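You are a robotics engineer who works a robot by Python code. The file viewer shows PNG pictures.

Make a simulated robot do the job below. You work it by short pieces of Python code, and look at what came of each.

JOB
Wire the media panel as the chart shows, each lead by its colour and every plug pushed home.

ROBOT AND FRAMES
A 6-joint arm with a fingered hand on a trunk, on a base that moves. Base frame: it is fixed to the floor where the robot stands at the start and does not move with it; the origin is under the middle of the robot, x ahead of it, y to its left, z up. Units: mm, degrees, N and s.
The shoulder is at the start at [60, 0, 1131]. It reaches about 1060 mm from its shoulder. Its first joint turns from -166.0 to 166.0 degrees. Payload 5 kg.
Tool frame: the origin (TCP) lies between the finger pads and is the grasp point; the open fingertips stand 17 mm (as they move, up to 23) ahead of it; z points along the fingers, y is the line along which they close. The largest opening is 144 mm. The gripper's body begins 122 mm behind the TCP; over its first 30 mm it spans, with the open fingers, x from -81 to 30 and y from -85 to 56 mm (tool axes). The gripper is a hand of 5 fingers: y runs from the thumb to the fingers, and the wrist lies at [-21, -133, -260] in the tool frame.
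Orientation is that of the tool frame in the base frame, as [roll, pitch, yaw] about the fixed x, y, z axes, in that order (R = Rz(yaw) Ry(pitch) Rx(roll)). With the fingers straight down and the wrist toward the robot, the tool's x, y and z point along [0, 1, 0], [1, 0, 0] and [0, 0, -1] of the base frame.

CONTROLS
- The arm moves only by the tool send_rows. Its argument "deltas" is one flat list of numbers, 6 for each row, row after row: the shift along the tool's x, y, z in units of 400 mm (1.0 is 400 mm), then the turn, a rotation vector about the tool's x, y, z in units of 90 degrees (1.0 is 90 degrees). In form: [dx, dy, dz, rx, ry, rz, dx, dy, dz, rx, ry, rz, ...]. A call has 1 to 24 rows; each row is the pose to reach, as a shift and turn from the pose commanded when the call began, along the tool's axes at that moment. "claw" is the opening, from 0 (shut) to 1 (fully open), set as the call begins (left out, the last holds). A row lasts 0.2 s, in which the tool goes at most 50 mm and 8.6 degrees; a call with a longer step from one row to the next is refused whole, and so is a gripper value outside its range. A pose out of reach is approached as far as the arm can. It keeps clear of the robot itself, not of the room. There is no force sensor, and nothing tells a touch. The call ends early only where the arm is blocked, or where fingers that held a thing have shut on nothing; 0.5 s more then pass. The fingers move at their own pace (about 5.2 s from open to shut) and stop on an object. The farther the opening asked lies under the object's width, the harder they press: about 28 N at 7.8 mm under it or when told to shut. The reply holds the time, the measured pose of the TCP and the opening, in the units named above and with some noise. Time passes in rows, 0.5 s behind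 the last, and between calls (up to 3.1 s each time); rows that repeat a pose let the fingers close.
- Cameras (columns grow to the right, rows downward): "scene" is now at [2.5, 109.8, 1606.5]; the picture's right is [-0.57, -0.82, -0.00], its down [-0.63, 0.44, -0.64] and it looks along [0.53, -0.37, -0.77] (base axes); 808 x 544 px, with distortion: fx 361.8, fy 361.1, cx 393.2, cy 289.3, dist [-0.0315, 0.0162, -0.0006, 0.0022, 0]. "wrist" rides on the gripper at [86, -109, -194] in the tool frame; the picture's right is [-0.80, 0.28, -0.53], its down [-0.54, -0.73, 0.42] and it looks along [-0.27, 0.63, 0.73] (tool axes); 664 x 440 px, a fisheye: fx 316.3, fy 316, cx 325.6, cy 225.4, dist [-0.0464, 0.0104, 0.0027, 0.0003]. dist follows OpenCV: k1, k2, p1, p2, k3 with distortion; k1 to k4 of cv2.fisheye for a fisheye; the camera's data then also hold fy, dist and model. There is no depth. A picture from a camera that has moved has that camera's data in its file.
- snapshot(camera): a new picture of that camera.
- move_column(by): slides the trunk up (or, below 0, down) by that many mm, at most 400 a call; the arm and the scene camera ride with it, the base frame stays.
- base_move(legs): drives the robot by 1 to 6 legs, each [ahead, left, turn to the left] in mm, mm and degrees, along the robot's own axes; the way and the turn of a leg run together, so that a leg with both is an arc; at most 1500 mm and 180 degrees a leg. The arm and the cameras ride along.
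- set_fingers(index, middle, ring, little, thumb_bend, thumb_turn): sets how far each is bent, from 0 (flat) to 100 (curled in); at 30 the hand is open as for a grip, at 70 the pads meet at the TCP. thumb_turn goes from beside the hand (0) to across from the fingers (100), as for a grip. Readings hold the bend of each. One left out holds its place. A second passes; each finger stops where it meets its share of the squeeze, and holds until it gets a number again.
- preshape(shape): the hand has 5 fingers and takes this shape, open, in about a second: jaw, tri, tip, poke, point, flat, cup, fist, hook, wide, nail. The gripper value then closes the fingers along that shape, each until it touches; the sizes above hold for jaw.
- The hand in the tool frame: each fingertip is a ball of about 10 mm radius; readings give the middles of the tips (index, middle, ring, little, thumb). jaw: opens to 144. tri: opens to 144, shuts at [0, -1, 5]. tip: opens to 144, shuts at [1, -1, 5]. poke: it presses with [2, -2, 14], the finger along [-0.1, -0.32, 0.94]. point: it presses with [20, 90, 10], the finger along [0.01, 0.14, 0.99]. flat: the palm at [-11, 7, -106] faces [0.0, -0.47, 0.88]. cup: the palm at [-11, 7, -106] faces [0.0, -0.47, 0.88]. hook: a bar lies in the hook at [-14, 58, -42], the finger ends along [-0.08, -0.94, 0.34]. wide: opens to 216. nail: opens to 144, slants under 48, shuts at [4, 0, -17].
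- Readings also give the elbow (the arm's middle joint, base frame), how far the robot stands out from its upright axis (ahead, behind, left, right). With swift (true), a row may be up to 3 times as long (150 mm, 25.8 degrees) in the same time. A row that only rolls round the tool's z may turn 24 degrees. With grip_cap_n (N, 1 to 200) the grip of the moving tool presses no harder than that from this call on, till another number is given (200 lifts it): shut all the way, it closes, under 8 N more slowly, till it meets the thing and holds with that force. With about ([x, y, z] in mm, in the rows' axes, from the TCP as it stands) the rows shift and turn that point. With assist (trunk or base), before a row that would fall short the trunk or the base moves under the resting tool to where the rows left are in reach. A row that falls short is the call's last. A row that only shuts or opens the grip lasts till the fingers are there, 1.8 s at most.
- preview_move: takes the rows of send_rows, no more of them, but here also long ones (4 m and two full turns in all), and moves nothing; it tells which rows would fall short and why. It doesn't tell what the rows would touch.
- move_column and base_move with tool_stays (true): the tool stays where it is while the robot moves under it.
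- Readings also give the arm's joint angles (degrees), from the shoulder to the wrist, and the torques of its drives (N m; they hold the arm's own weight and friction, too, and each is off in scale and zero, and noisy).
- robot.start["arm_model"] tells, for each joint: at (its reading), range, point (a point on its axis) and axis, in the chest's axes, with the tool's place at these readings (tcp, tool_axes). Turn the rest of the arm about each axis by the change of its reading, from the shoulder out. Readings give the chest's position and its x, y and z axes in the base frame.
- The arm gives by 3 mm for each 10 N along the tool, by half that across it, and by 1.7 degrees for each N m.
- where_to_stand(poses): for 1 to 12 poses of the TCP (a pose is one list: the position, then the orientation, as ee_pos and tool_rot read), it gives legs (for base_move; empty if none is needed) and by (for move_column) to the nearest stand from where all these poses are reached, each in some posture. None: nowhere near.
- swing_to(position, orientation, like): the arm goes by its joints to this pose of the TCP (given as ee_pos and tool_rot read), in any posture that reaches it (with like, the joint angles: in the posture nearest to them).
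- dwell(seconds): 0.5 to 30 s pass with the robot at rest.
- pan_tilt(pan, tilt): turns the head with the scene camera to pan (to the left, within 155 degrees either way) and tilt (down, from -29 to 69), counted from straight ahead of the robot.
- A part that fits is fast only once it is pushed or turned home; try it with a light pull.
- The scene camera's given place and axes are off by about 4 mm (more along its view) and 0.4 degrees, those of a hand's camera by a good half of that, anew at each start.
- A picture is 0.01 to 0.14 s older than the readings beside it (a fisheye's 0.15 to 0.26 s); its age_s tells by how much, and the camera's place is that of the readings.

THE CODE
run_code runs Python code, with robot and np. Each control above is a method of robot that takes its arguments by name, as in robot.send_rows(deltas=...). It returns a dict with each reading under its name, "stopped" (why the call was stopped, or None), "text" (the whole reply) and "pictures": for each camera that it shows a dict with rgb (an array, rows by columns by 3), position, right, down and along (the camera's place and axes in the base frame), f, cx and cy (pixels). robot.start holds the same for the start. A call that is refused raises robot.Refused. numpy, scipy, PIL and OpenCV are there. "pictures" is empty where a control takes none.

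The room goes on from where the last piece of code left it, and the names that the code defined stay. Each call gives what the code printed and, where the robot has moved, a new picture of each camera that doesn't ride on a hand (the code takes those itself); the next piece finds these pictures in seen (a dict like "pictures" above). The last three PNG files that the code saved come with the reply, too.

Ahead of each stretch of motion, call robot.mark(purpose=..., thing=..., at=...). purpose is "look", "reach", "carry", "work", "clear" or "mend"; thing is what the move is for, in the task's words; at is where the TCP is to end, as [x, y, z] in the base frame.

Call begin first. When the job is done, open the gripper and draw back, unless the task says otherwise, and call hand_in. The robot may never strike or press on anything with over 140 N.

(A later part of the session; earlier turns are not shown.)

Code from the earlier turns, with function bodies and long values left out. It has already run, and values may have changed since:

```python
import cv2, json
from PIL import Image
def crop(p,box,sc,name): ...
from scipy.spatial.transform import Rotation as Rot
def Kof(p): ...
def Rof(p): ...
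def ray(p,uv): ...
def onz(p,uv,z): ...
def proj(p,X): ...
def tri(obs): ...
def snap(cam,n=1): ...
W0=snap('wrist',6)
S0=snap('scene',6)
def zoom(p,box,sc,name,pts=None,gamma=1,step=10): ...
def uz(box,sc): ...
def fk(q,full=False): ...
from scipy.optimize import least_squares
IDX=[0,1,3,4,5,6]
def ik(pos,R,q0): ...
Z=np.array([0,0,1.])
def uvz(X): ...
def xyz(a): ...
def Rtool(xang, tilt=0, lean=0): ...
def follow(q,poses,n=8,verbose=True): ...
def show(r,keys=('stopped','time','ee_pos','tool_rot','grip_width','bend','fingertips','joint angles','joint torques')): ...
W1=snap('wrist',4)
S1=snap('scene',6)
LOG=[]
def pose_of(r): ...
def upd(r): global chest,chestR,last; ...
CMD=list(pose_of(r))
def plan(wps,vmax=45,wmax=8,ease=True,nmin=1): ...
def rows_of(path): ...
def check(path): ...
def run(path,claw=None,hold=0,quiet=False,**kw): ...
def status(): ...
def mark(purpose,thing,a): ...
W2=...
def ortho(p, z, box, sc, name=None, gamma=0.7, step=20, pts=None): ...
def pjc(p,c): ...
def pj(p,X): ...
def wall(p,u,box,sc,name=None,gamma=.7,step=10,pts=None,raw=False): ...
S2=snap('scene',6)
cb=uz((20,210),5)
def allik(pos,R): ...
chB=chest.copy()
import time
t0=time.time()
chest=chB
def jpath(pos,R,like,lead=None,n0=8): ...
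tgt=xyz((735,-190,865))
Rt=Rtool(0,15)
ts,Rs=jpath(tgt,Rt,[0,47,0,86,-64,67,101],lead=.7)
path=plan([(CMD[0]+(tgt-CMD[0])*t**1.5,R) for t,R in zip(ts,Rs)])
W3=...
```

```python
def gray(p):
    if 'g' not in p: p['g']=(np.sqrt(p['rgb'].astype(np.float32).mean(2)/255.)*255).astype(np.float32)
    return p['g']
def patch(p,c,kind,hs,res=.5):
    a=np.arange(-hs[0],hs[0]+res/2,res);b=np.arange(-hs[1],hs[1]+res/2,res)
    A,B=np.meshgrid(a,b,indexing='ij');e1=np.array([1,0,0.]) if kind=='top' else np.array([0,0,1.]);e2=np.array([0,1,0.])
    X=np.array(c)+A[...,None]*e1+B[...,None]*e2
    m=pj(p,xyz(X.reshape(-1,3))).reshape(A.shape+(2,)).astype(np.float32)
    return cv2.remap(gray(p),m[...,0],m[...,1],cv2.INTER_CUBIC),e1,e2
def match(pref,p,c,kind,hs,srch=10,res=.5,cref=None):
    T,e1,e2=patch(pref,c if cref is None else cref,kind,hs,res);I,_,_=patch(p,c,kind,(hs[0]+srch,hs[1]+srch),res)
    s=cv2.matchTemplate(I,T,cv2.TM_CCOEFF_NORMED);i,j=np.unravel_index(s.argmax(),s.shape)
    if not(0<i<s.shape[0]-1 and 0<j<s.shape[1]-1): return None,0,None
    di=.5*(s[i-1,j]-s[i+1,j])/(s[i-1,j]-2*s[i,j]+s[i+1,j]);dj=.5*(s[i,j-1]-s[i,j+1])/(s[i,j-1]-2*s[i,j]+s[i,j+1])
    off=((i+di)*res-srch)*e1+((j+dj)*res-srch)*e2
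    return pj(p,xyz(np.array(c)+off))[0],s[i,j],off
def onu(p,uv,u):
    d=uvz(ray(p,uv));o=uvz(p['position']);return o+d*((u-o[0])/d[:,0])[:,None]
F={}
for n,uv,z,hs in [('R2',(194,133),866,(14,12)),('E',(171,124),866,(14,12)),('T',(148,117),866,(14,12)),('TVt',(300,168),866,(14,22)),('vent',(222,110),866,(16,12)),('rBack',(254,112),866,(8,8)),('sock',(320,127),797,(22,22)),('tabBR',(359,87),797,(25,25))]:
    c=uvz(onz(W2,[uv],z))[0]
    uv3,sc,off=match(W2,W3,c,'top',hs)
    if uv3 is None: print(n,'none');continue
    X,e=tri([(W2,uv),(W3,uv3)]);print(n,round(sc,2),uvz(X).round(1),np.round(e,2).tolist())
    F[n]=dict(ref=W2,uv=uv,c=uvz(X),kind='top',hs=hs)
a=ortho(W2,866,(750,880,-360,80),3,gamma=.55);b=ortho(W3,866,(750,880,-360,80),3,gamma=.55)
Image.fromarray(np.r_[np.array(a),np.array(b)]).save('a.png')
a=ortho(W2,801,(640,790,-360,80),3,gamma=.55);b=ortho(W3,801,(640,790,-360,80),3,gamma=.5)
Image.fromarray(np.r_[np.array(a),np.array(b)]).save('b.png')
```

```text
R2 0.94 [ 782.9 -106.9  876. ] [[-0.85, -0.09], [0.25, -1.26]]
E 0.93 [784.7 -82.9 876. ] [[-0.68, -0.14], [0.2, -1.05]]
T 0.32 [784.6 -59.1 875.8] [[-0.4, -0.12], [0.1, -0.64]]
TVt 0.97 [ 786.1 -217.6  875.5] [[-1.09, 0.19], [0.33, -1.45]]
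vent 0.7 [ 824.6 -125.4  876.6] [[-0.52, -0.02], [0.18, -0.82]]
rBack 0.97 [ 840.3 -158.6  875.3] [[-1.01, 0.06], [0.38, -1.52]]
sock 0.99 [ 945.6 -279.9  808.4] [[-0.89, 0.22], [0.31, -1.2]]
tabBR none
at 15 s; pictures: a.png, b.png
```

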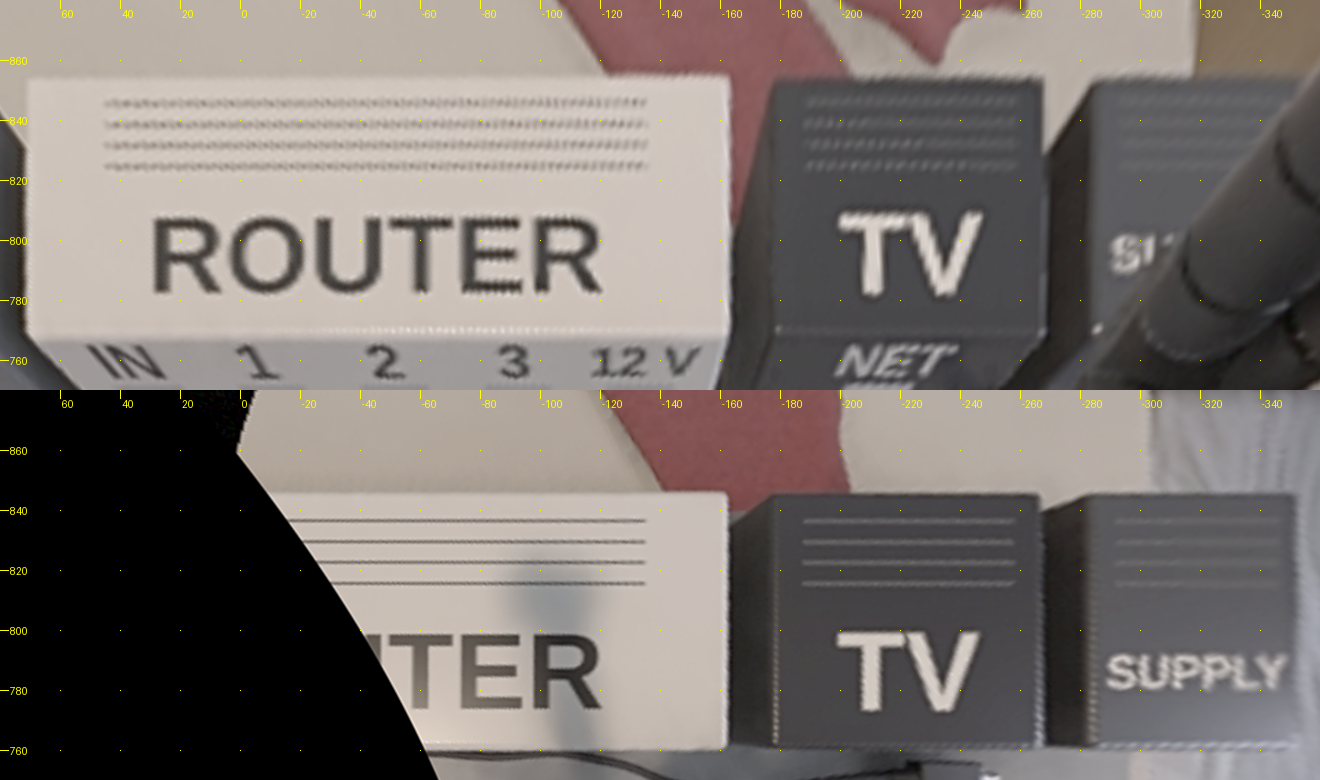

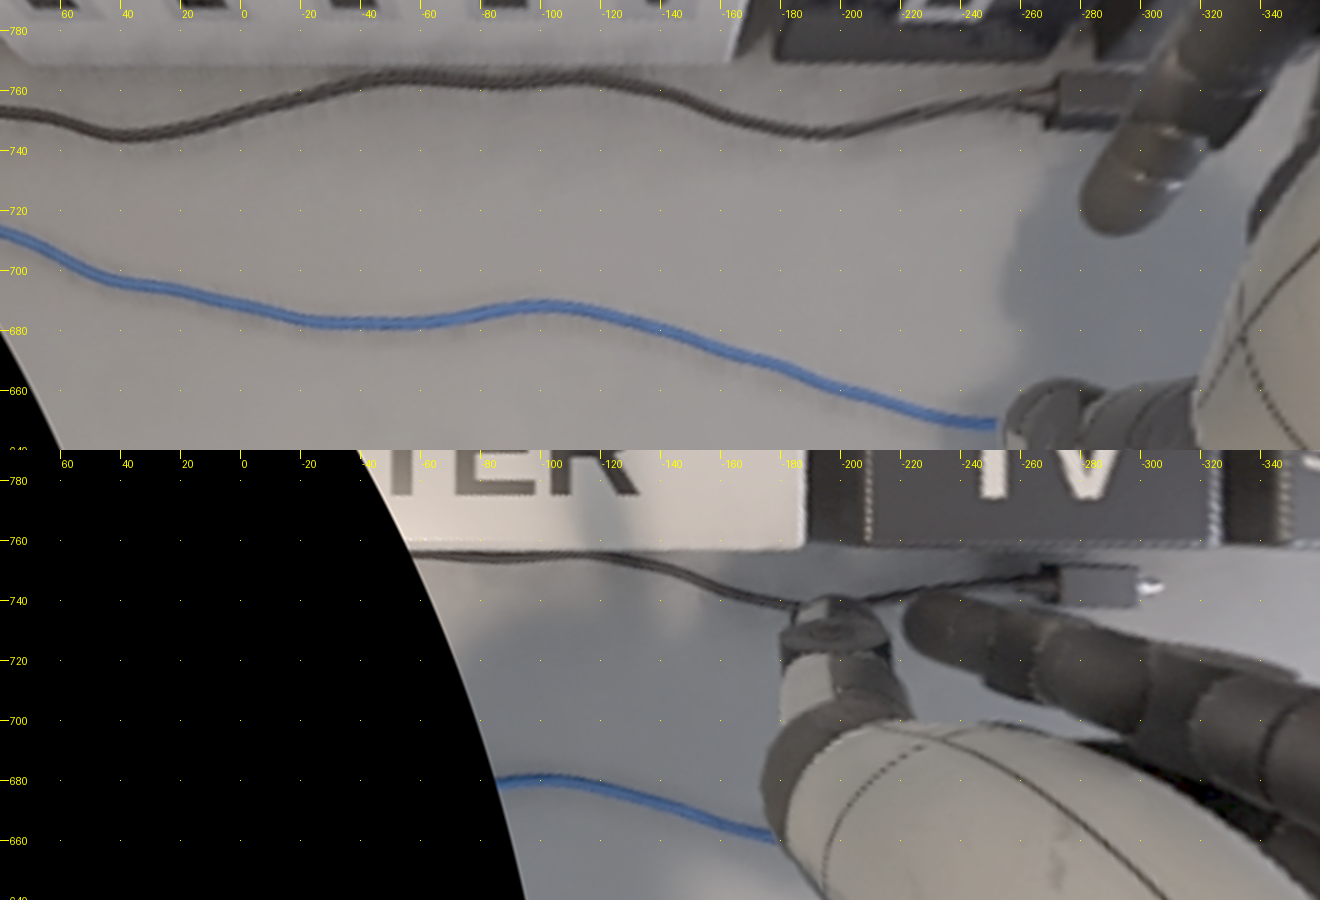

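```python
VW={'S0':S0,'S1':S1,'S2':S2,'W0':W0,'W1':W1,'W2':W2,'W3':W3}
F={}
def addF(n,ref,kind,c,hs): F[n]=dict(ref=ref,uv=pj(VW[ref],xyz(c))[0],c=np.array(c,float),kind=kind,hs=hs)
addF('ER','W2','top',(795,-97,866),(18,26));addF('RO','W2','top',(795,5,866),(18,28));addF('UT','W2','top',(795,-48,866),(18,26));addF('TVt','W2','top',(795,-223,866),(18,28))
addF('rBackR','W2','top',(853,-161,866),(9,9));addF('rBackL','W2','top',(853,69,866),(9,9))
for n,v in (('IN',47.5),('1',1.5),('2',-44),('3',-90),('12V',-136),('TV',-225)): addF('s'+n,'W2','wall',(771,v,829),(14,17))
addF('sock','W2','top',uvz(onz(W2,[(320,127)],799))[0],(30,30));addF('sock2','W2','top',uvz(onz(W2,[(122,21)],799))[0],(45,30))
addF('gR','W2','top',uvz(onz(W2,[(361,392)],808))[0],(14,20))
addF('gbend','W2','top',(572,-240,799),(20,50));addF('bbend','W2','top',(686,-105,799),(20,50))
OBS={}
def observe(vn,names=None,cam=None,srch=14,thr=.7,verbose=True):
    p=cam or VW[vn];out=[]
    for n in names or F:
        f=F[n]
        if f['ref']==vn: OBS[vn,n]=f['uv'];continue
        uv=pj(p,xyz(f['c']))[0];H,Wd=p['rgb'].shape[:2]
        if not(12<uv[0]<Wd-12 and 12<uv[1]<H-12): continue
        if p['model']=='fisheye' and np.hypot(uv[0]-p['cx'],uv[1]-p['cy'])>325: continue
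        if f['kind']=='wall':
            d=f['c']-uvz(p['position'])
            if d[0]/np.linalg.norm(d)<.2: continue
        pr=CAM.get(f['ref'],VW[f['ref']])
        cref=uvz(onz(pr,[f['uv']],f['c'][2]))[0] if f['kind']=='top' else onu(pr,[f['uv']],f['c'][0])[0]
        uv,sc,off=match(pr,p,f['c'],f['kind'],f['hs'],srch,cref=cref)
        if uv is not None and sc>thr: OBS[vn,n]=uv;out.append((n,round(float(sc),2),off.round(1).tolist()))
        else: OBS.pop((vn,n),None)
    if verbose: print(vn,out)
CAM={}
for vn in VW: observe(vn)
```

```text
S0 [('ER', 0.8, [-3.9, 4.6, 0.0]), ('RO', 0.84, [-4.4, 2.3, 0.0]), ('UT', 0.84, [-4.1, 3.6, 0.0]), ('TVt', 0.84, [-3.2, 7.7, 0.0]), ('rBackR', 0.95, [-4.2, 6.1, 0.0]), ('rBackL', 0.95, [-5.2, 1.3, 0.0]), ('sIN', 0.96, [-0.0, -1.5, -1.8]), ('s1', 0.95, [-0.0, -0.4, -1.4]), ('s2', 0.95, [0.0, 1.2, -1.6]), ('s3', 0.96, [0.0, 2.5, -1.4]), ('s12V', 0.86, [0.0, 3.6, -1.8]), ('sTV', 0.88, [0.0, 7.1, -0.8]), ('sock', 0.88, [-6.0, 10.0, 0.0]), ('sock2', 0.96, [-7.7, 1.5, 0.0]), ('gR', 0.76, [-3.4, -11.4, -0.0]), ('gbend', 0.74, [3.1, 6.8, 0.0]), ('bbend', 0.86, [0.5, 1.0, 0.0])]
S1 [('ER', 0.82, [-4.7, 3.6, 0.0]), ('RO', 0.88, [-5.3, 1.6, 0.0]), ('UT', 0.89, [-5.4, 2.6, 0.0]), ('TVt', 0.86, [-4.3, 6.7, 0.0]), ('rBackR', 0.96, [-4.8, 4.7, 0.0]), ('rBackL', 0.95, [-6.4, 0.4, 0.0]), ('sIN', 0.95, [-0.0, -2.4, -4.2]), ('s1', 0.95, [-0.0, -1.7, -4.2]), ('s2', 0.95, [0.0, 0.0, -4.0]), ('s3', 0.96, [0.0, 0.9, -3.8]), ('s12V', 0.89, [0.0, 2.4, -3.9]), ('sTV', 0.87, [0.0, 5.0, -2.9]), ('sock2', 0.96, [-8.3, 0.7, 0.0]), ('gR', 0.74, [-3.2, -11.4, -0.0]), ('gbend', 0.72, [1.8, 7.4, 0.0]), ('bbend', 0.88, [-1.0, 0.5, 0.0])]
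S2 [('ER', 0.82, [-4.8, 3.8, 0.0]), ('RO', 0.88, [-5.3, 1.7, 0.0]), ('UT', 0.9, [-5.5, 2.6, 0.0]), ('rBackR', 0.96, [-5.0, 4.8, 0.0]), ('rBackL', 0.95, [-6.9, 0.2, 0.0]), ('sIN', 0.95, [-0.0, -2.7, -4.3]), ('s1', 0.95, [-0.0, -1.2, -4.2]), ('s2', 0.95, [-0.0, -0.2, -4.1]), ('s3', 0.96, [0.0, 0.8, -3.7]), ('s12V', 0.89, [0.0, 2.4, -4.0]), ('sTV', 0.88, [0.0, 5.0, -2.9]), ('sock2', 0.96, [-8.3, 0.8, 0.0]), ('gR', 0.79, [-3.0, -3.0, -0.0]), ('gbend', 0.93, [2.1, 6.2, 0.0]), ('bbend', 0.91, [-1.0, 0.9, 0.0])]
W0 [('ER', 0.7, [1.2, 1.8, 0.0]), ('RO', 0.74, [1.2, -0.5, 0.0]), ('UT', 0.75, [1.6, 1.0, 0.0]), ('TVt', 0.85, [0.2, 4.4, 0.0]), ('rBackR', 0.95, [-0.1, 1.9, 0.0]), ('rBackL', 0.92, [0.7, -0.6, 0.0]), ('sIN', 0.95, [0.0, -2.4, 4.0]), ('s1', 0.94, [0.0, -1.5, 3.9]), ('s2', 0.94, [0.0, 0.8, 3.4]), ('s3', 0.95, [0.0, 2.2, 3.7]), ('s12V', 0.83, [0.0, 3.4, 2.4]), ('sTV', 0.91, [0.0, 6.4, 2.9]), ('sock2', 0.95, [-1.2, -2.2, -0.0]), ('gbend', 0.77, [6.5, 6.6, 0.0]), ('bbend', 0.88, [5.6, 3.0, 0.0])]
W1 [('RO', 0.74, [3.8, -0.7, 0.0]), ('UT', 0.74, [3.7, 0.5, 0.0]), ('TVt', 0.84, [2.7, 3.7, 0.0]), ('rBackR', 0.95, [2.5, 1.1, 0.0]), ('rBackL', 0.92, [4.0, -1.3, 0.0]), ('sIN', 0.95, [0.0, -4.3, 5.7]), ('s1', 0.95, [0.0, -2.9, 5.7]), ('s2', 0.95, [0.0, -1.0, 5.3]), ('s3', 0.96, [0.0, 0.6, 5.0]), ('s12V', 0.88, [0.0, 2.4, 4.5]), ('sTV', 0.92, [0.0, 5.3, 4.6]), ('gbend', 0.75, [9.1, 7.4, 0.0]), ('bbend', 0.88, [8.2, 2.2, 0.0])]
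W2 []
W3 [('ER', 0.89, [-8.8, 0.1, 0.0]), ('TVt', 0.98, [-9.2, 0.7, 0.0]), ('rBackR', 0.98, [-8.8, 0.7, 0.0])]
at 15 s; pictures: none, as the robot has not moved
```

```python
for k in list(OBS):
    if k[1]=='gR': OBS.pop(k)
F.pop('gR')
F['sock']['c']=uvz(onz(W2,[F['sock']['uv']],806))[0];F['sock']['hs']=(22,22)
for vn in VW: observe(vn,['sock'])
MT0=np.array([86,-109,-194.]);u_,_,vt=np.linalg.svd(np.array([[-.80,.28,-.533],[-.54,-.727,.422],[-.268,.628,.732]]).T);MR0=u_@vt
TP={'W0':pose_of(robot.start),'W1':(np.array([-104.45,-479.1,1161.4]),Rot.from_euler('xyz',[179.8,-.1,70.8],degrees=True).as_matrix()),'W2':pose_of(LOG[0][2]),'W3':pose_of(LOG[1][2])}
def rv(x): return Rot.from_rotvec(np.radians(x)).as_matrix()
def setcam(p,pos,R):
    q=dict(p);q['position']=pos;q['right'],q['down'],q['along']=R.T;return q
def orth(R): a,_,b=np.linalg.svd(R);return a@b
for vn in TP:
    p_,R_=TP[vn];Rc=orth(Rof(VW[vn]));Rt=Rc@MR0.T
    print(vn,'cam-implied TCP minus reading',uvz(VW[vn]['position']-Rt@MT0-p_).round(1),'rot',uvz(np.degrees(Rot.from_matrix(Rt@R_.T).as_rotvec())).round(2),'tool',np.degrees(Rot.from_matrix(R_.T@Rt).as_rotvec()).round(2))
def ba(H,sp=.6,sr=.1):
    fn=list(F);vn=list(VW);nf=len(fn)
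    def cams(x):
        wm=x[:6];sm=x[6:12];b=x[12:15];out={}
        for i,v in enumerate(vn):
            d=x[20+3*nf+6*i:26+3*nf+6*i];p=VW[v];pos=p['position'];R=orth(Rof(p))
            if v[0]=='W' and H==2: pos=TP[v][0]+TP[v][1]@MT0;R=TP[v][1]@MR0
            m=wm if v[0]=='W' else sm
            pos=pos+R@(m[:3]+d[:3]);R=R@rv(m[3:]+d[3:])
            if v in('S0','W0'): Rb=rv([0,0,b[2]]);pos=Rb@pos+[b[0],b[1],0];R=Rb@R
            out[v]=setcam(p,pos,R)
        return out
    def f(x):
        C=cams(x);X=x[20:20+3*nf].reshape(-1,3);res=[]
        for v in vn:
            ids=[i for i,n in enumerate(fn) if (v,n) in OBS]
            res.append(((pj(C[v],xyz(X[ids]))-np.array([OBS[v,fn[i]] for i in ids]))/.2).ravel())
        zs,uw,yw,zt,zm=x[15:20]
        for n,Y in zip(fn,X):
            if F[n]['kind']=='wall': res.append([(Y[2]-zs)/.1,(Y[0]-uw-yw*Y[1])/.1])
            elif n in('ER','RO','UT','TVt'): res.append([(Y[2]-zt)/.1])
            elif 'bend' in n: res.append([(Y[2]-zm)/.3])
        res+= [x[:3]/1.8,x[3:6]/(.2 if H==1 else .4),x[6:9]/4,x[9:12]/.4,x[12:15]/[3,3,.2],(x[20+3*nf:].reshape(-1,6)/([sp]*3+[sr]*3)).ravel()]
        return np.concatenate(res)
    x0=np.r_[np.zeros(15),835,766,0,870,803,np.concatenate([F[n]['c'] for n in fn]),np.zeros(6*len(vn))]
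    s=least_squares(f,x0,loss='soft_l1',f_scale=2,max_nfev=40);x=s.x;sd=np.sqrt(np.diag(np.linalg.pinv(s.jac.T@s.jac)))
    print('H',H,sp,sr,'cost',round(s.cost,1),'wm',x[:6],'sm',x[6:12],'base',x[12:15]);print('  zs,uw,yw,zt,zcord',x[15:20],sd[15:20]);print(x[20+3*nf:].reshape(-1,6)[3:])
    return dict(zip(fn,x[20:20+3*nf].reshape(-1,3))),cams(x)
for H,sp,sr in((1,.6,.1),(2,.6,.1),(1,1,.3),(2,1,.3)):
    X_,C_=ba(H,sp,sr); print({k:v.round(1)[1] for k,v in X_.items() if k[0]=='s'})
```

```text
S0 [('sock', 0.97, [-4.4, 9.0, 0.0])]
S1 [('sock', 0.97, [-3.5, 7.9, 0.0])]
S2 [('sock', 0.97, [-3.8, 7.9, 0.0])]
W0 []
W1 []
W2 []
W3 [('sock', 0.99, [-3.8, 3.0, 0.0])]
W0 cam-implied TCP minus reading [1.1 1.2 0.9] rot [-0.06  0.08  0.09] tool [ 0.09 -0.03 -0.09]
W1 cam-implied TCP minus reading [ 2.  -0.8  0.3] rot [-0.06  0.12  0.17] tool [ 0.12 -0.06 -0.17]
W2 cam-implied TCP minus reading [ 2.   0.5 -0.2] rot [-0.19  0.03  0.28] tool [-0.04 -0.19 -0.27]
W3 cam-implied TCP minus reading [ 2.5  1.  -1.6] rot [-0.03  0.1   0.12] tool [ 0.01 -0.1  -0.13]
H 1 0.6 0.1 cost 34.5 wm [-2.79  1.43  0.42  0.06 -0.04  0.01] sm [-3.46 -3.58  0.55 -0.13  0.33  0.25] base [0.53 0.18 0.05]
  zs,uw,yw,zt,zcord [836.73 762.28   0.   869.03 805.25] [2.03 1.19 0.   2.01 2.02]
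[[ 0.19 -0.13  0.05  0.03  0.05 -0.04]
 [ 0.1   0.04 -0.08  0.06 -0.01 -0.12]
 [-0.48  0.55  0.15 -0.07 -0.04  0.09]
 [-0.07 -0.29 -0.13 -0.01 -0.    0.06]]
{'sIN': np.float64(43.6), 's1': np.float64(-0.7), 's2': np.float64(-44.2), 's3': np.float64(-88.5), 's12V': np.float64(-132.6), 'sTV': np.float64(-217.9), 'sock': np.float64(-281.6), 'sock2': np.float64(99.9)}
H 2 0.6 0.1 cost 44.8 wm [-6.73  1.22  3.25 -0.02  0.09  0.17] sm [-4.41 -1.49  0.94 -0.03  0.39  0.61] base [0.59 1.71 0.  ]
  zs,uw,yw,zt,zcord [833.26 765.42   0.01 865.92 801.38] [2.58 1.45 0.   2.56 2.56]
[[ 0.17 -0.17 -0.03  0.05  0.08 -0.  ]
 [ 0.    0.24 -0.16  0.02 -0.06 -0.14]
 [ 0.44 -0.09  0.71  0.02  0.07  0.05]
 [-1.    0.2  -0.24 -0.1  -0.08  0.1 ]]
{'sIN': np.float64(43.3), 's1': np.float64(-1.1), 's2': np.float64(-44.9), 's3': np.float64(-89.3), 's12V': np.float64(-133.5), 'sTV': np.float64(-219.0), 'sock': np.float64(-284.3), 'sock2': np.float64(98.4)}
H 1 1 0.3 cost 44.4 wm [-4.83  0.46  2.81  0.01  0.05  0.16] sm [-2.02 -1.01  0.36  0.08  0.16  0.41] base [-0.77  0.3  -0.01]
  zs,uw,yw,zt,zcord [832.65 768.58   0.01 865.52 800.65] [2.74 2.03 0.   2.7  2.75]
[[ 0.1   0.16  0.06  0.04  0.17 -0.08]
 [ 0.5   0.95 -0.35  0.05  0.03 -0.15]
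 [-0.21 -0.04  2.    0.06  0.05  0.26]
 [-2.68 -0.95 -0.27 -0.14 -0.13  0.37]]
{'sIN': np.float64(43.7), 's1': np.float64(-0.9), 's2': np.float64(-44.8), 's3': np.float64(-89.3), 's12V': np.float64(-133.7), 'sTV': np.float64(-219.4), 'sock': np.float64(-283.0), 'sock2': np.float64(100.1)}
H 2 1 0.3 cost 38.1 wm [-5.74  0.52  2.95 -0.03 -0.    0.14] sm [-4.98 -1.7   1.11 -0.    0.35  0.49] base [0.21 1.58 0.01]
  zs,uw,yw,zt,zcord [833.73 766.02   0.01 866.32 801.76] [2.75 1.93 0.   2.73 2.75]
[[ 0.15 -0.14  0.07  0.07  0.17 -0.04]
 [ 0.41  0.53 -0.2   0.07  0.03 -0.2 ]
 [-0.2  -0.03  1.12  0.11  0.11  0.04]
 [-1.23 -0.18 -0.22 -0.3  -0.34  0.31]]
{'sIN': np.float64(43.6), 's1': np.float64(-0.9), 's2': np.float64(-44.7), 's3': np.float64(-89.0), 's12V': np.float64(-133.3), 'sTV': np.float64(-218.8), 'sock': np.float64(-284.2), 'sock2': np.float64(98.7)}
at 15 s; pictures: none, as the robot has not moved
```

```python
def toolcam(p,m=np.zeros(6)): return setcam(p,MT0+MR0@m[:3],MR0@rv(m[3:]))
def circ(cam,c,r,n=24):
    d=np.array(c)-cam['position'];d/=np.linalg.norm(d);a=np.cross(d,[0,0,1]);a/=np.linalg.norm(a);b=np.cross(d,a);t=np.linspace(0,2*np.pi,n,endpoint=False)
    return pj(cam,np.array(c)+r*(np.cos(t)[:,None]*a+np.sin(t)[:,None]*b))
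def tipsov(p,tips,box,sc,name):
    c=toolcam(p);zoom(p,box,sc,name,gamma=.45,pts=np.r_[circ(c,tips[0],9),circ(c,tips[4],10)])
tipsov(W1,[[-0.3,80.8,4.3],0,0,0,[-0.6,-83.2,3.4]],(250,190,390,430),4,'a.png')
tipsov(W2,LOG[0][2]['fingertips'],(275,240,375,360),8,'b.png')
tipsov(W3,LOG[1][2]['fingertips'],(275,240,375,360),8,'c.png')
```

```text
at 15 s; pictures: a.png, b.png, c.png
```

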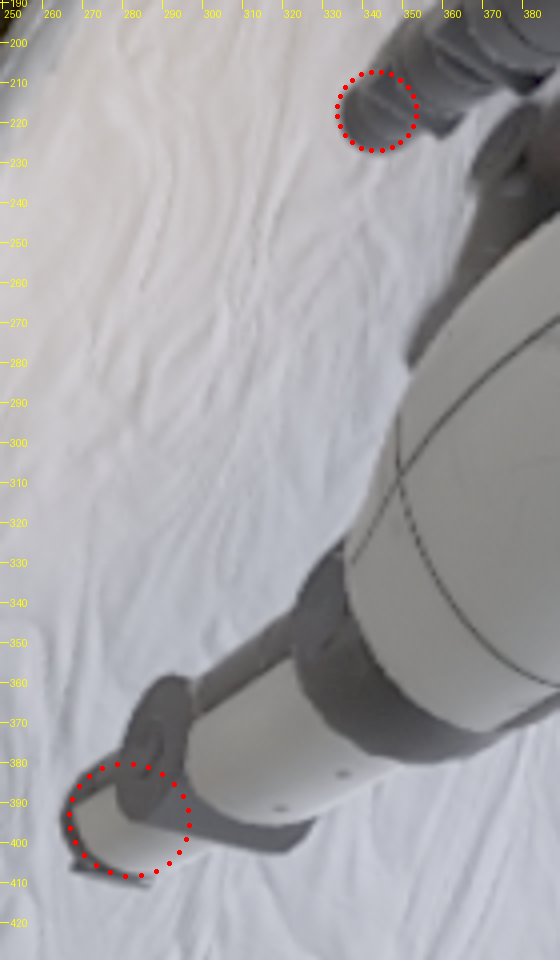

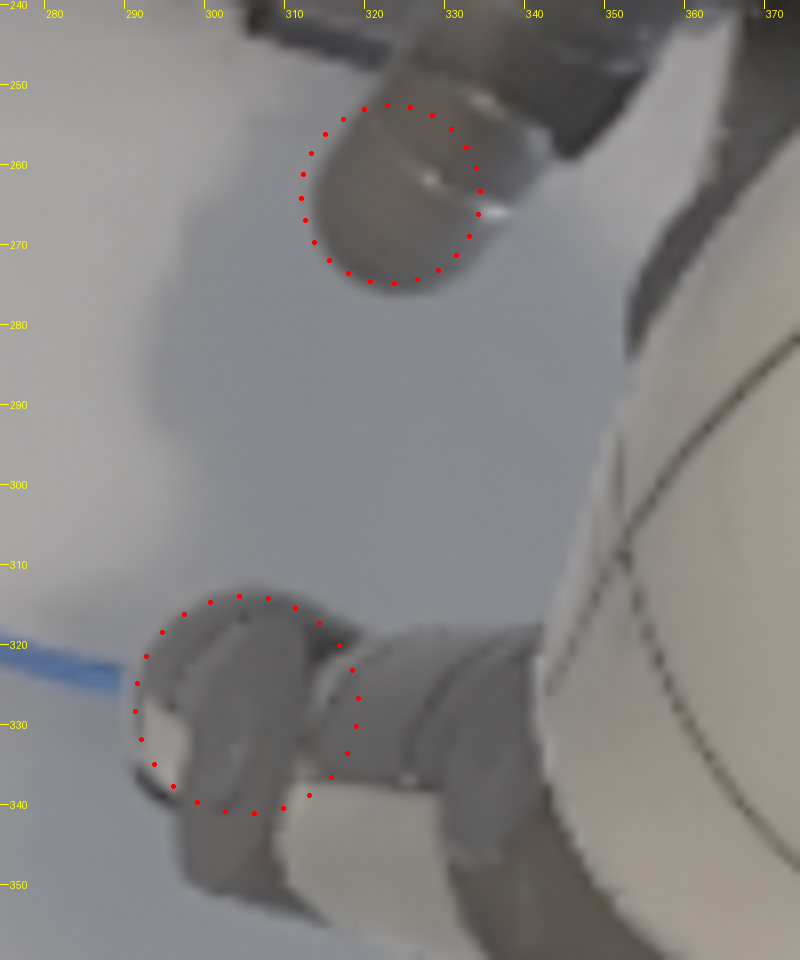

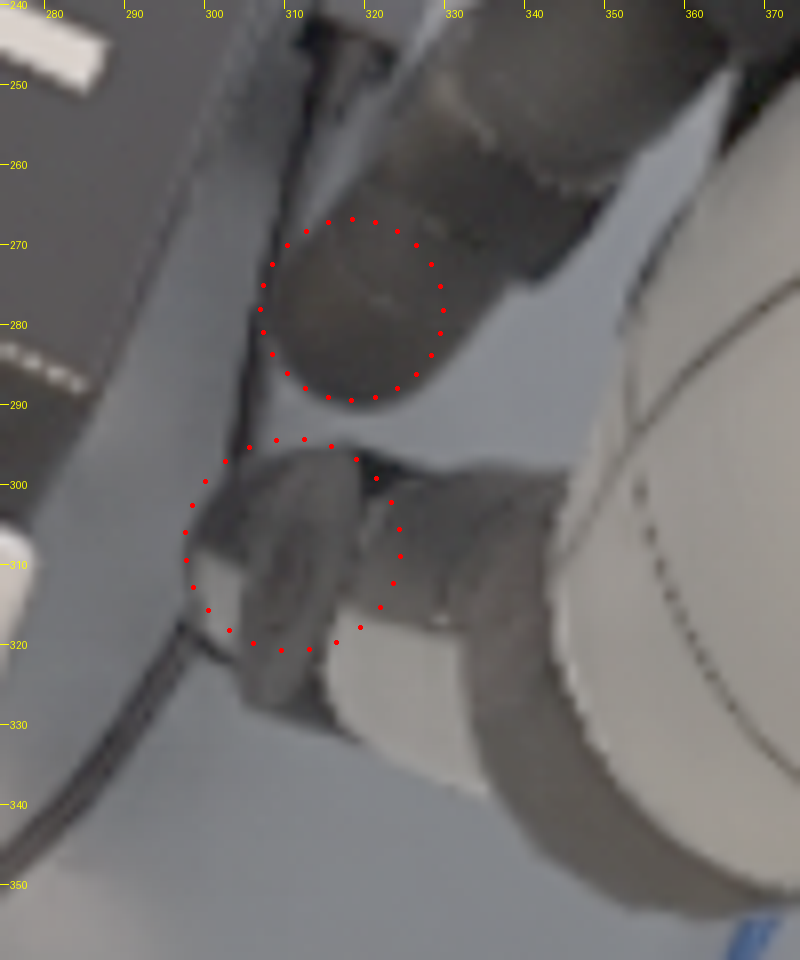

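```python
MM=np.array([-.5,-.6,0,0,0,0.])
def armcam(p,pose=None):
    p_,R_=pose if pose is not None else p['cmd']
    return setcam(p,p_+R_@(MT0+MR0@MM[:3]),R_@MR0@rv(MM[3:]))
W3['cmd']=(CMD[0].copy(),CMD[1].copy());W2['cmd']=(LOG[0][0],LOG[0][1])
c=armcam(W3)
a=ortho(c,868,(735,785,-290,-120),8,gamma=.5,step=10);b=ortho(c,804,(715,775,-320,-150),8,gamma=.45,step=10)
Image.fromarray(np.r_[np.array(a),np.array(b)]).save('a.png')
print(uvz(c['position']))
for t in (0,4): print(uvz(CMD[1]@np.array(last['fingertips'][t])))
```

```text
[ 768.56  -81.3  1074.82]
[  3.64 -13.2   -5.86]
[ 1.62 13.6  -4.12]
at 15 s; pictures: a.png
```

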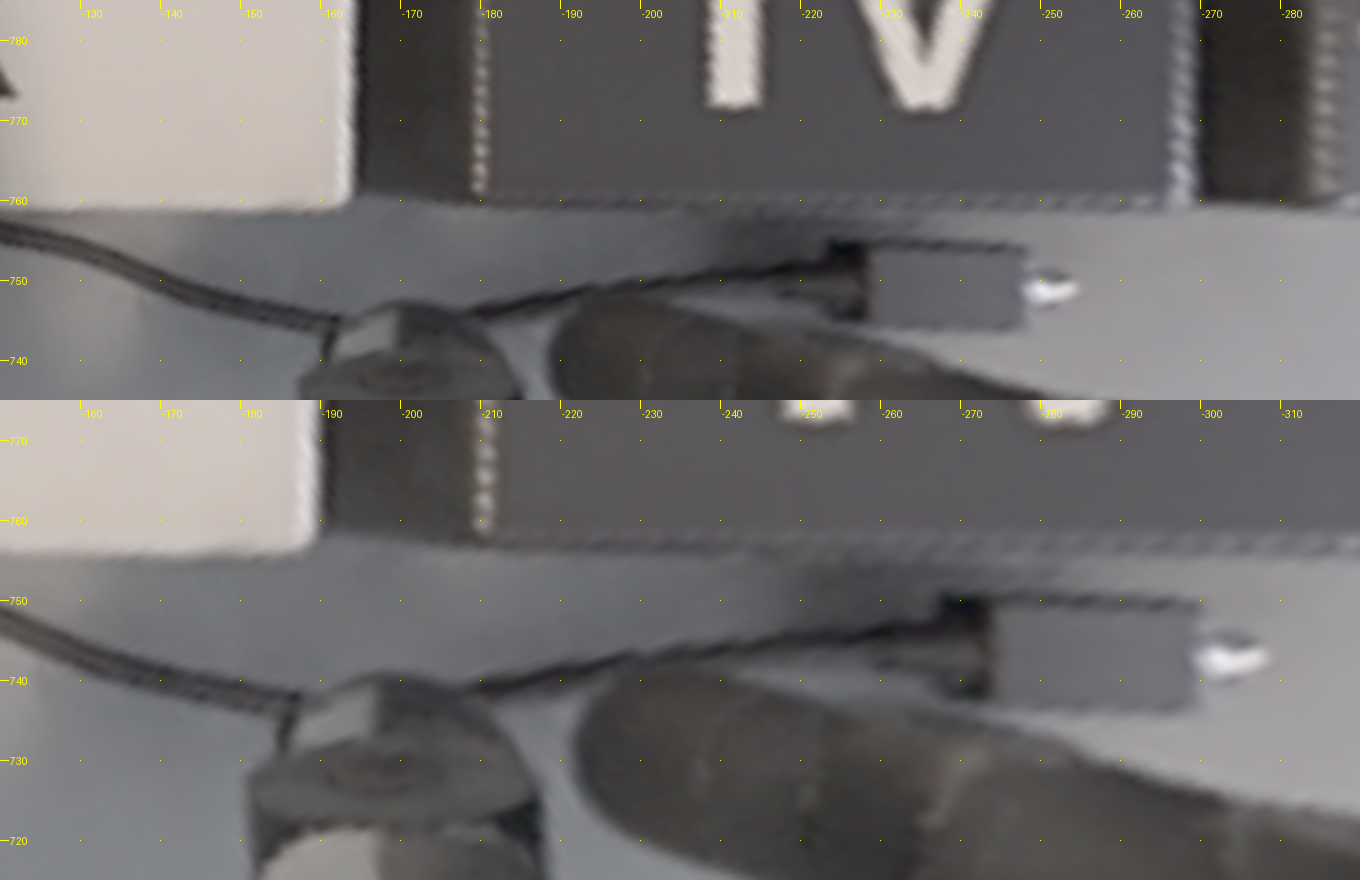

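```python
def wsnap(name,n=6):
    p=snap('wrist',n);p['cmd']=(CMD[0].copy(),CMD[1].copy());p['read']=pose_of(last);p['tips']=np.array(last['fingertips']);p['q']=last['joint angles'];VW[name]=p;TP[name]=p['read']
    Rt=orth(Rof(p))@MR0.T
    print(name,'cam-implied TCP - cmd',uvz(p['position']-Rt@MT0-CMD[0]).round(1),'rot',uvz(np.degrees(Rot.from_matrix(Rt@CMD[1].T).as_rotvec())).round(2))
    return p
tgt=xyz((744.2,-191,825));mark('reach','black lead',tgt)
r=run(plan([(xyz((742,-191,845)),Rt),(tgt,Rt)],vmax=14))
W4=wsnap('W4');crop(W4,(0,0,664,440),2,'a.png')
c3=armcam(W3);c4=armcam(W4)
for n,c,hs in [('ER',(786,-107,868),(16,14)),('TV',(786,-223,868),(18,28)),('SUP',(786,-318,868),(12,34)),('vent',(826,-134,868),(16,10)),('rBack',(845,-162,868),(8,8)),('rFront',(760,-163,868),(6,6)),('plug',(745,-283,812),(6,22)),('sock',(945,-282,806),(22,22))]:
    uv3=pj(c3,xyz(c))[0];uv,sc,off=match(c3,c4,c,'top',hs)
    if uv is None: continue
    X,e=tri([(c3,uv3),(c4,uv)]);X2,e2=tri([(W3,uv3),(W4,uv)]);print(n,round(sc,2),uvz(X).round(1),np.round(e,2).tolist(),uvz(X2).round(1),np.round(e2,2).tolist())
ortho(c4,804,(700,775,-320,-150),8,'b.png',gamma=.45,step=10)
```

```text
t 16.4 uvz [ 744.2 -192.2  825.8] err [-0.  -1.2  0.8] rot err [0.12 0.1  0.2 ] grip 7.3 tips [2.0, 13.2, 6.6] [0.5, -13.6, 4.4]
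   q [3.8, 39.2, 0.0, 104.5, -78.0, 46.1, 133.0] tq [-1.39, -28.38, 0.18, -12.11, -1.25, 0.73, -0.18]
W4 cam-implied TCP - cmd [ 1.  -2.   0.2] rot [0.13 0.28 0.38]
ER 0.98 [ 787.1 -107.6  851.7] [[-0.47, 1.89], [0.58, -2.3]] [ 785.  -102.2  892.1] [[0.07, -0.4], [-0.16, 0.5]]
TV 0.99 [ 787.3 -237.4  846.6] [[0.45, 0.45], [-0.5, -0.52]] [ 786.5 -214.9  875.4] [[0.29, 0.31], [-0.38, -0.38]]
SUP 0.89 [ 786.6 -332.7  855. ] [[0.36, 0.32], [-0.39, -0.35]] [ 787.  -308.7  872.8] [[0.28, 0.25], [-0.34, -0.3]]
vent 0.96 [ 847.9 -153.7  790.4] [[-0.29, -0.1], [0.34, 0.12]] [ 822.7 -128.3  881.1] [[0.61, 0.21], [-0.79, -0.27]]
rBack 0.99 [ 861.  -178.3  826. ] [[-0.49, -0.09], [0.56, 0.11]] [ 844.2 -158.4  870.7] [[0.64, 0.12], [-0.79, -0.14]]
rFront 0.91 [ 758.3 -171.7  844. ] [[0.5, 1.25], [-0.58, -1.46]] [ 761.7 -156.3  879.2] [[-0.0, 0.08], [-0.07, -0.12]]
plug 0.95 [ 742.4 -300.   789.3] [[0.35, 0.48], [-0.38, -0.53]] [ 747.3 -274.2  819.8] [[0.04, 0.08], [-0.09, -0.11]]
sock 1.0 [ 965.5 -304.9  775.2] [[-0.2, -0.02], [0.22, 0.03]] [ 948.6 -282.7  799.8] [[0.55, 0.07], [-0.6, -0.06]]
at 16 s; pictures: scene, a.png, b.png
```

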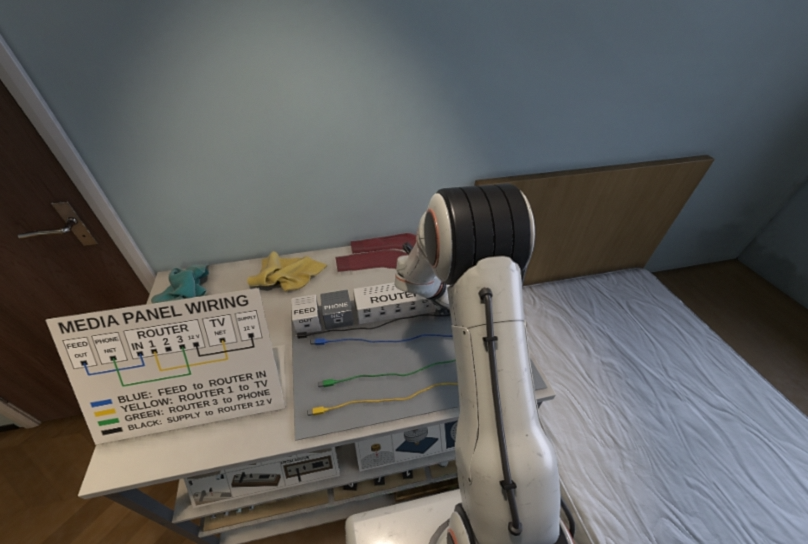

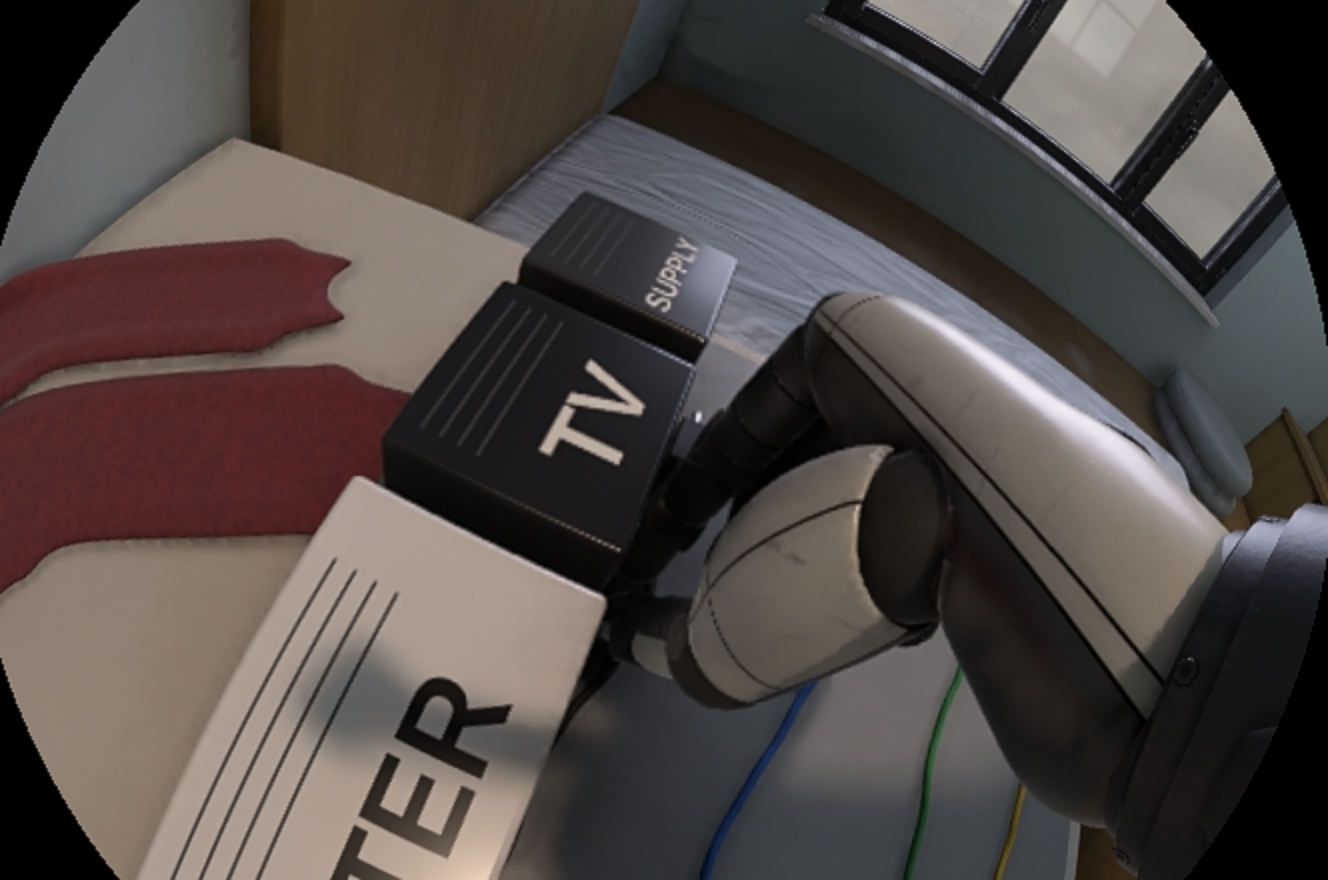

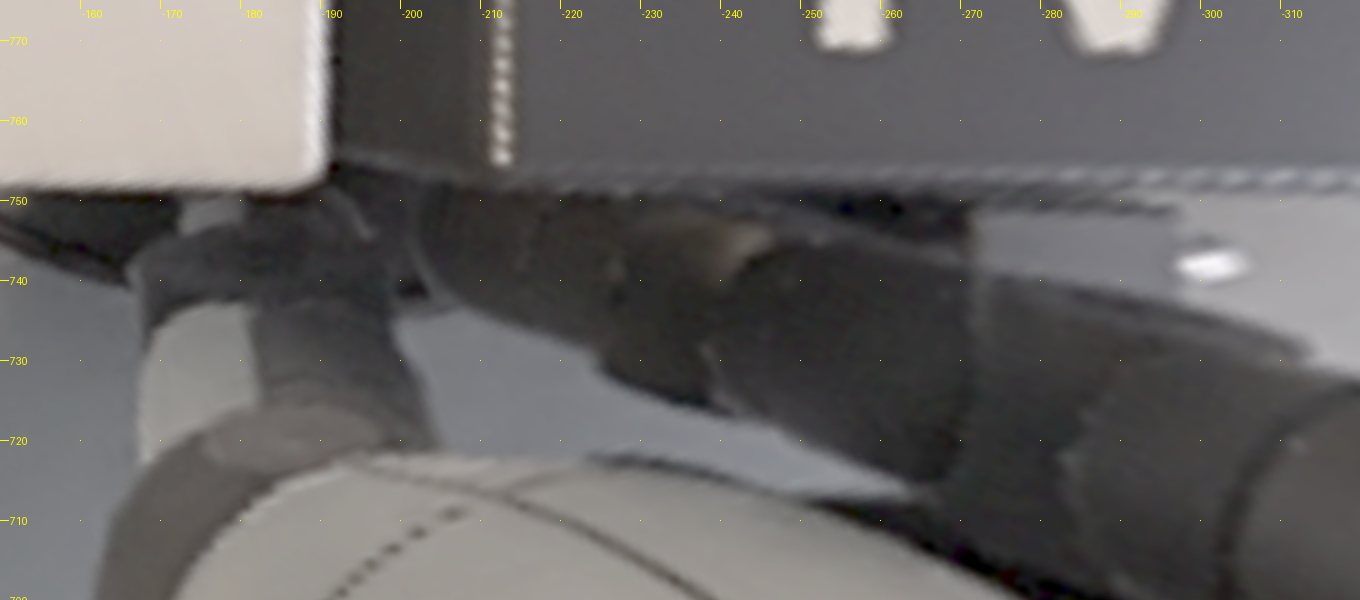

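```python
tgt=xyz((744.2,-191,816.5));mark('reach','black lead',tgt)
r=run(plan([(tgt,Rt)],vmax=5))
W5=wsnap('W5')
def relmove(pa,pb,feats):
    # camera motion between two near views, from patches with known 3D place (in pa's arm frame)
    ca=armcam(pa);cb=armcam(pb);X=[];Uv=[]
    for c,hs in feats:
        uv,sc,off=match(ca,cb,c,'top',hs)
        if uv is not None and sc>.85: X.append(xyz(c));Uv.append(uv)
    X=np.array(X);Uv=np.array(Uv)
    def f(x): return np.r_[(pj(armcam(pb,(pb['cmd'][0]+xyz(x[:3]),rv(xyz(x[3:]))@pb['cmd'][1])),X)-Uv).ravel(),x[3:]*.3]
    s=least_squares(f,np.zeros(6));print('actual - commanded',s.x,'rms',s.fun.std().round(2),len(X))
FT=[((786,-107,869),(16,14)),((786,-223,869),(18,28)),((786,-318,869),(12,34)),((826,-134,869),(16,10)),((845,-162,869),(8,8)),((945,-282,806),(22,22))]
relmove(W4,W5,FT)
```

```text
t 17.3 uvz [ 743.7 -190.6  822.5] err [-0.5  0.4  6. ] rot err [0.51 0.   0.2 ] grip 5.8 tips [2.0, 13.2, 6.6] [0.1, -13.5, 4.7]
   q [3.9, 39.4, 0.0, 104.5, -77.8, 45.6, 133.2] tq [0.04, -20.51, 0.26, -8.36, -0.82, 0.2, -0.33]
W5 cam-implied TCP - cmd [1.5 0.4 6. ] rot [0.47 0.04 0.43]
actual - commanded [-0.43  1.51  6.76  0.18 -0.23 -0.07] rms 0.12 5
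at 17 s; pictures: scene
```

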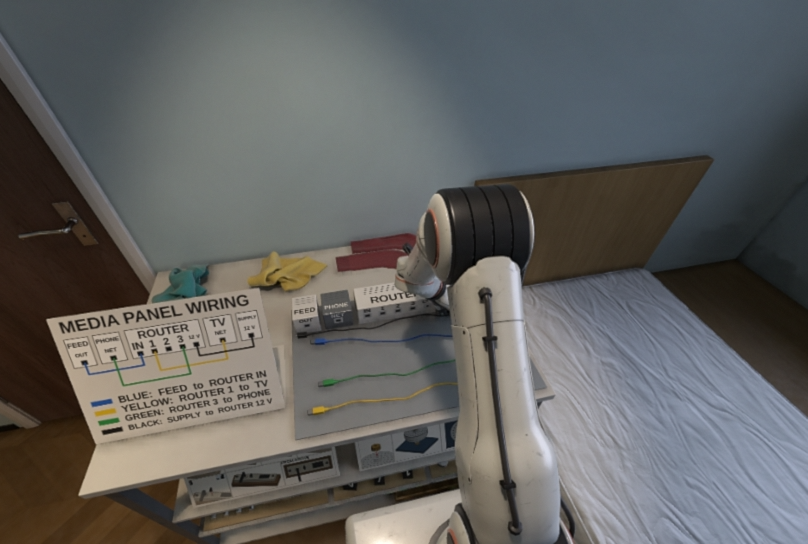

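```python
tgt=xyz((670,-210,823.5));mark('work','black lead',tgt)
r=run(plan([(xyz((742,-191,823.3)),Rt),(xyz((710,-200,823.5)),Rt),(tgt,Rt),(xyz((674,-210,840)),Rt),(xyz((685,-228,862)),Rtool(-20,17))],vmax=14,wmax=5))
W6=wsnap('W6');crop(W6,(0,0,664,440),2,'a.png')
ortho(armcam(W6),812,(600,790,-360,-60),4.5,'b.png',gamma=.5)
```

```text
t 20.3 uvz [ 684.6 -228.6  860.3] err [-0.4 -0.6 -1.7] rot err [ 0.09 -0.03 -0.07] grip 5.6 tips [2.0, 13.2, 6.6] [-0.2, -14.1, 5.0]
   q [5.1, 33.8, 0.0, 108.2, -72.5, 58.1, 138.2] tq [-1.94, -28.1, 0.66, -13.51, -1.63, 0.94, -0.14]
W6 cam-implied TCP - cmd [ 1.2 -1.9 -1.8] rot [0.14 0.05 0.02]
at 20 s; pictures: scene, a.png, b.png
```

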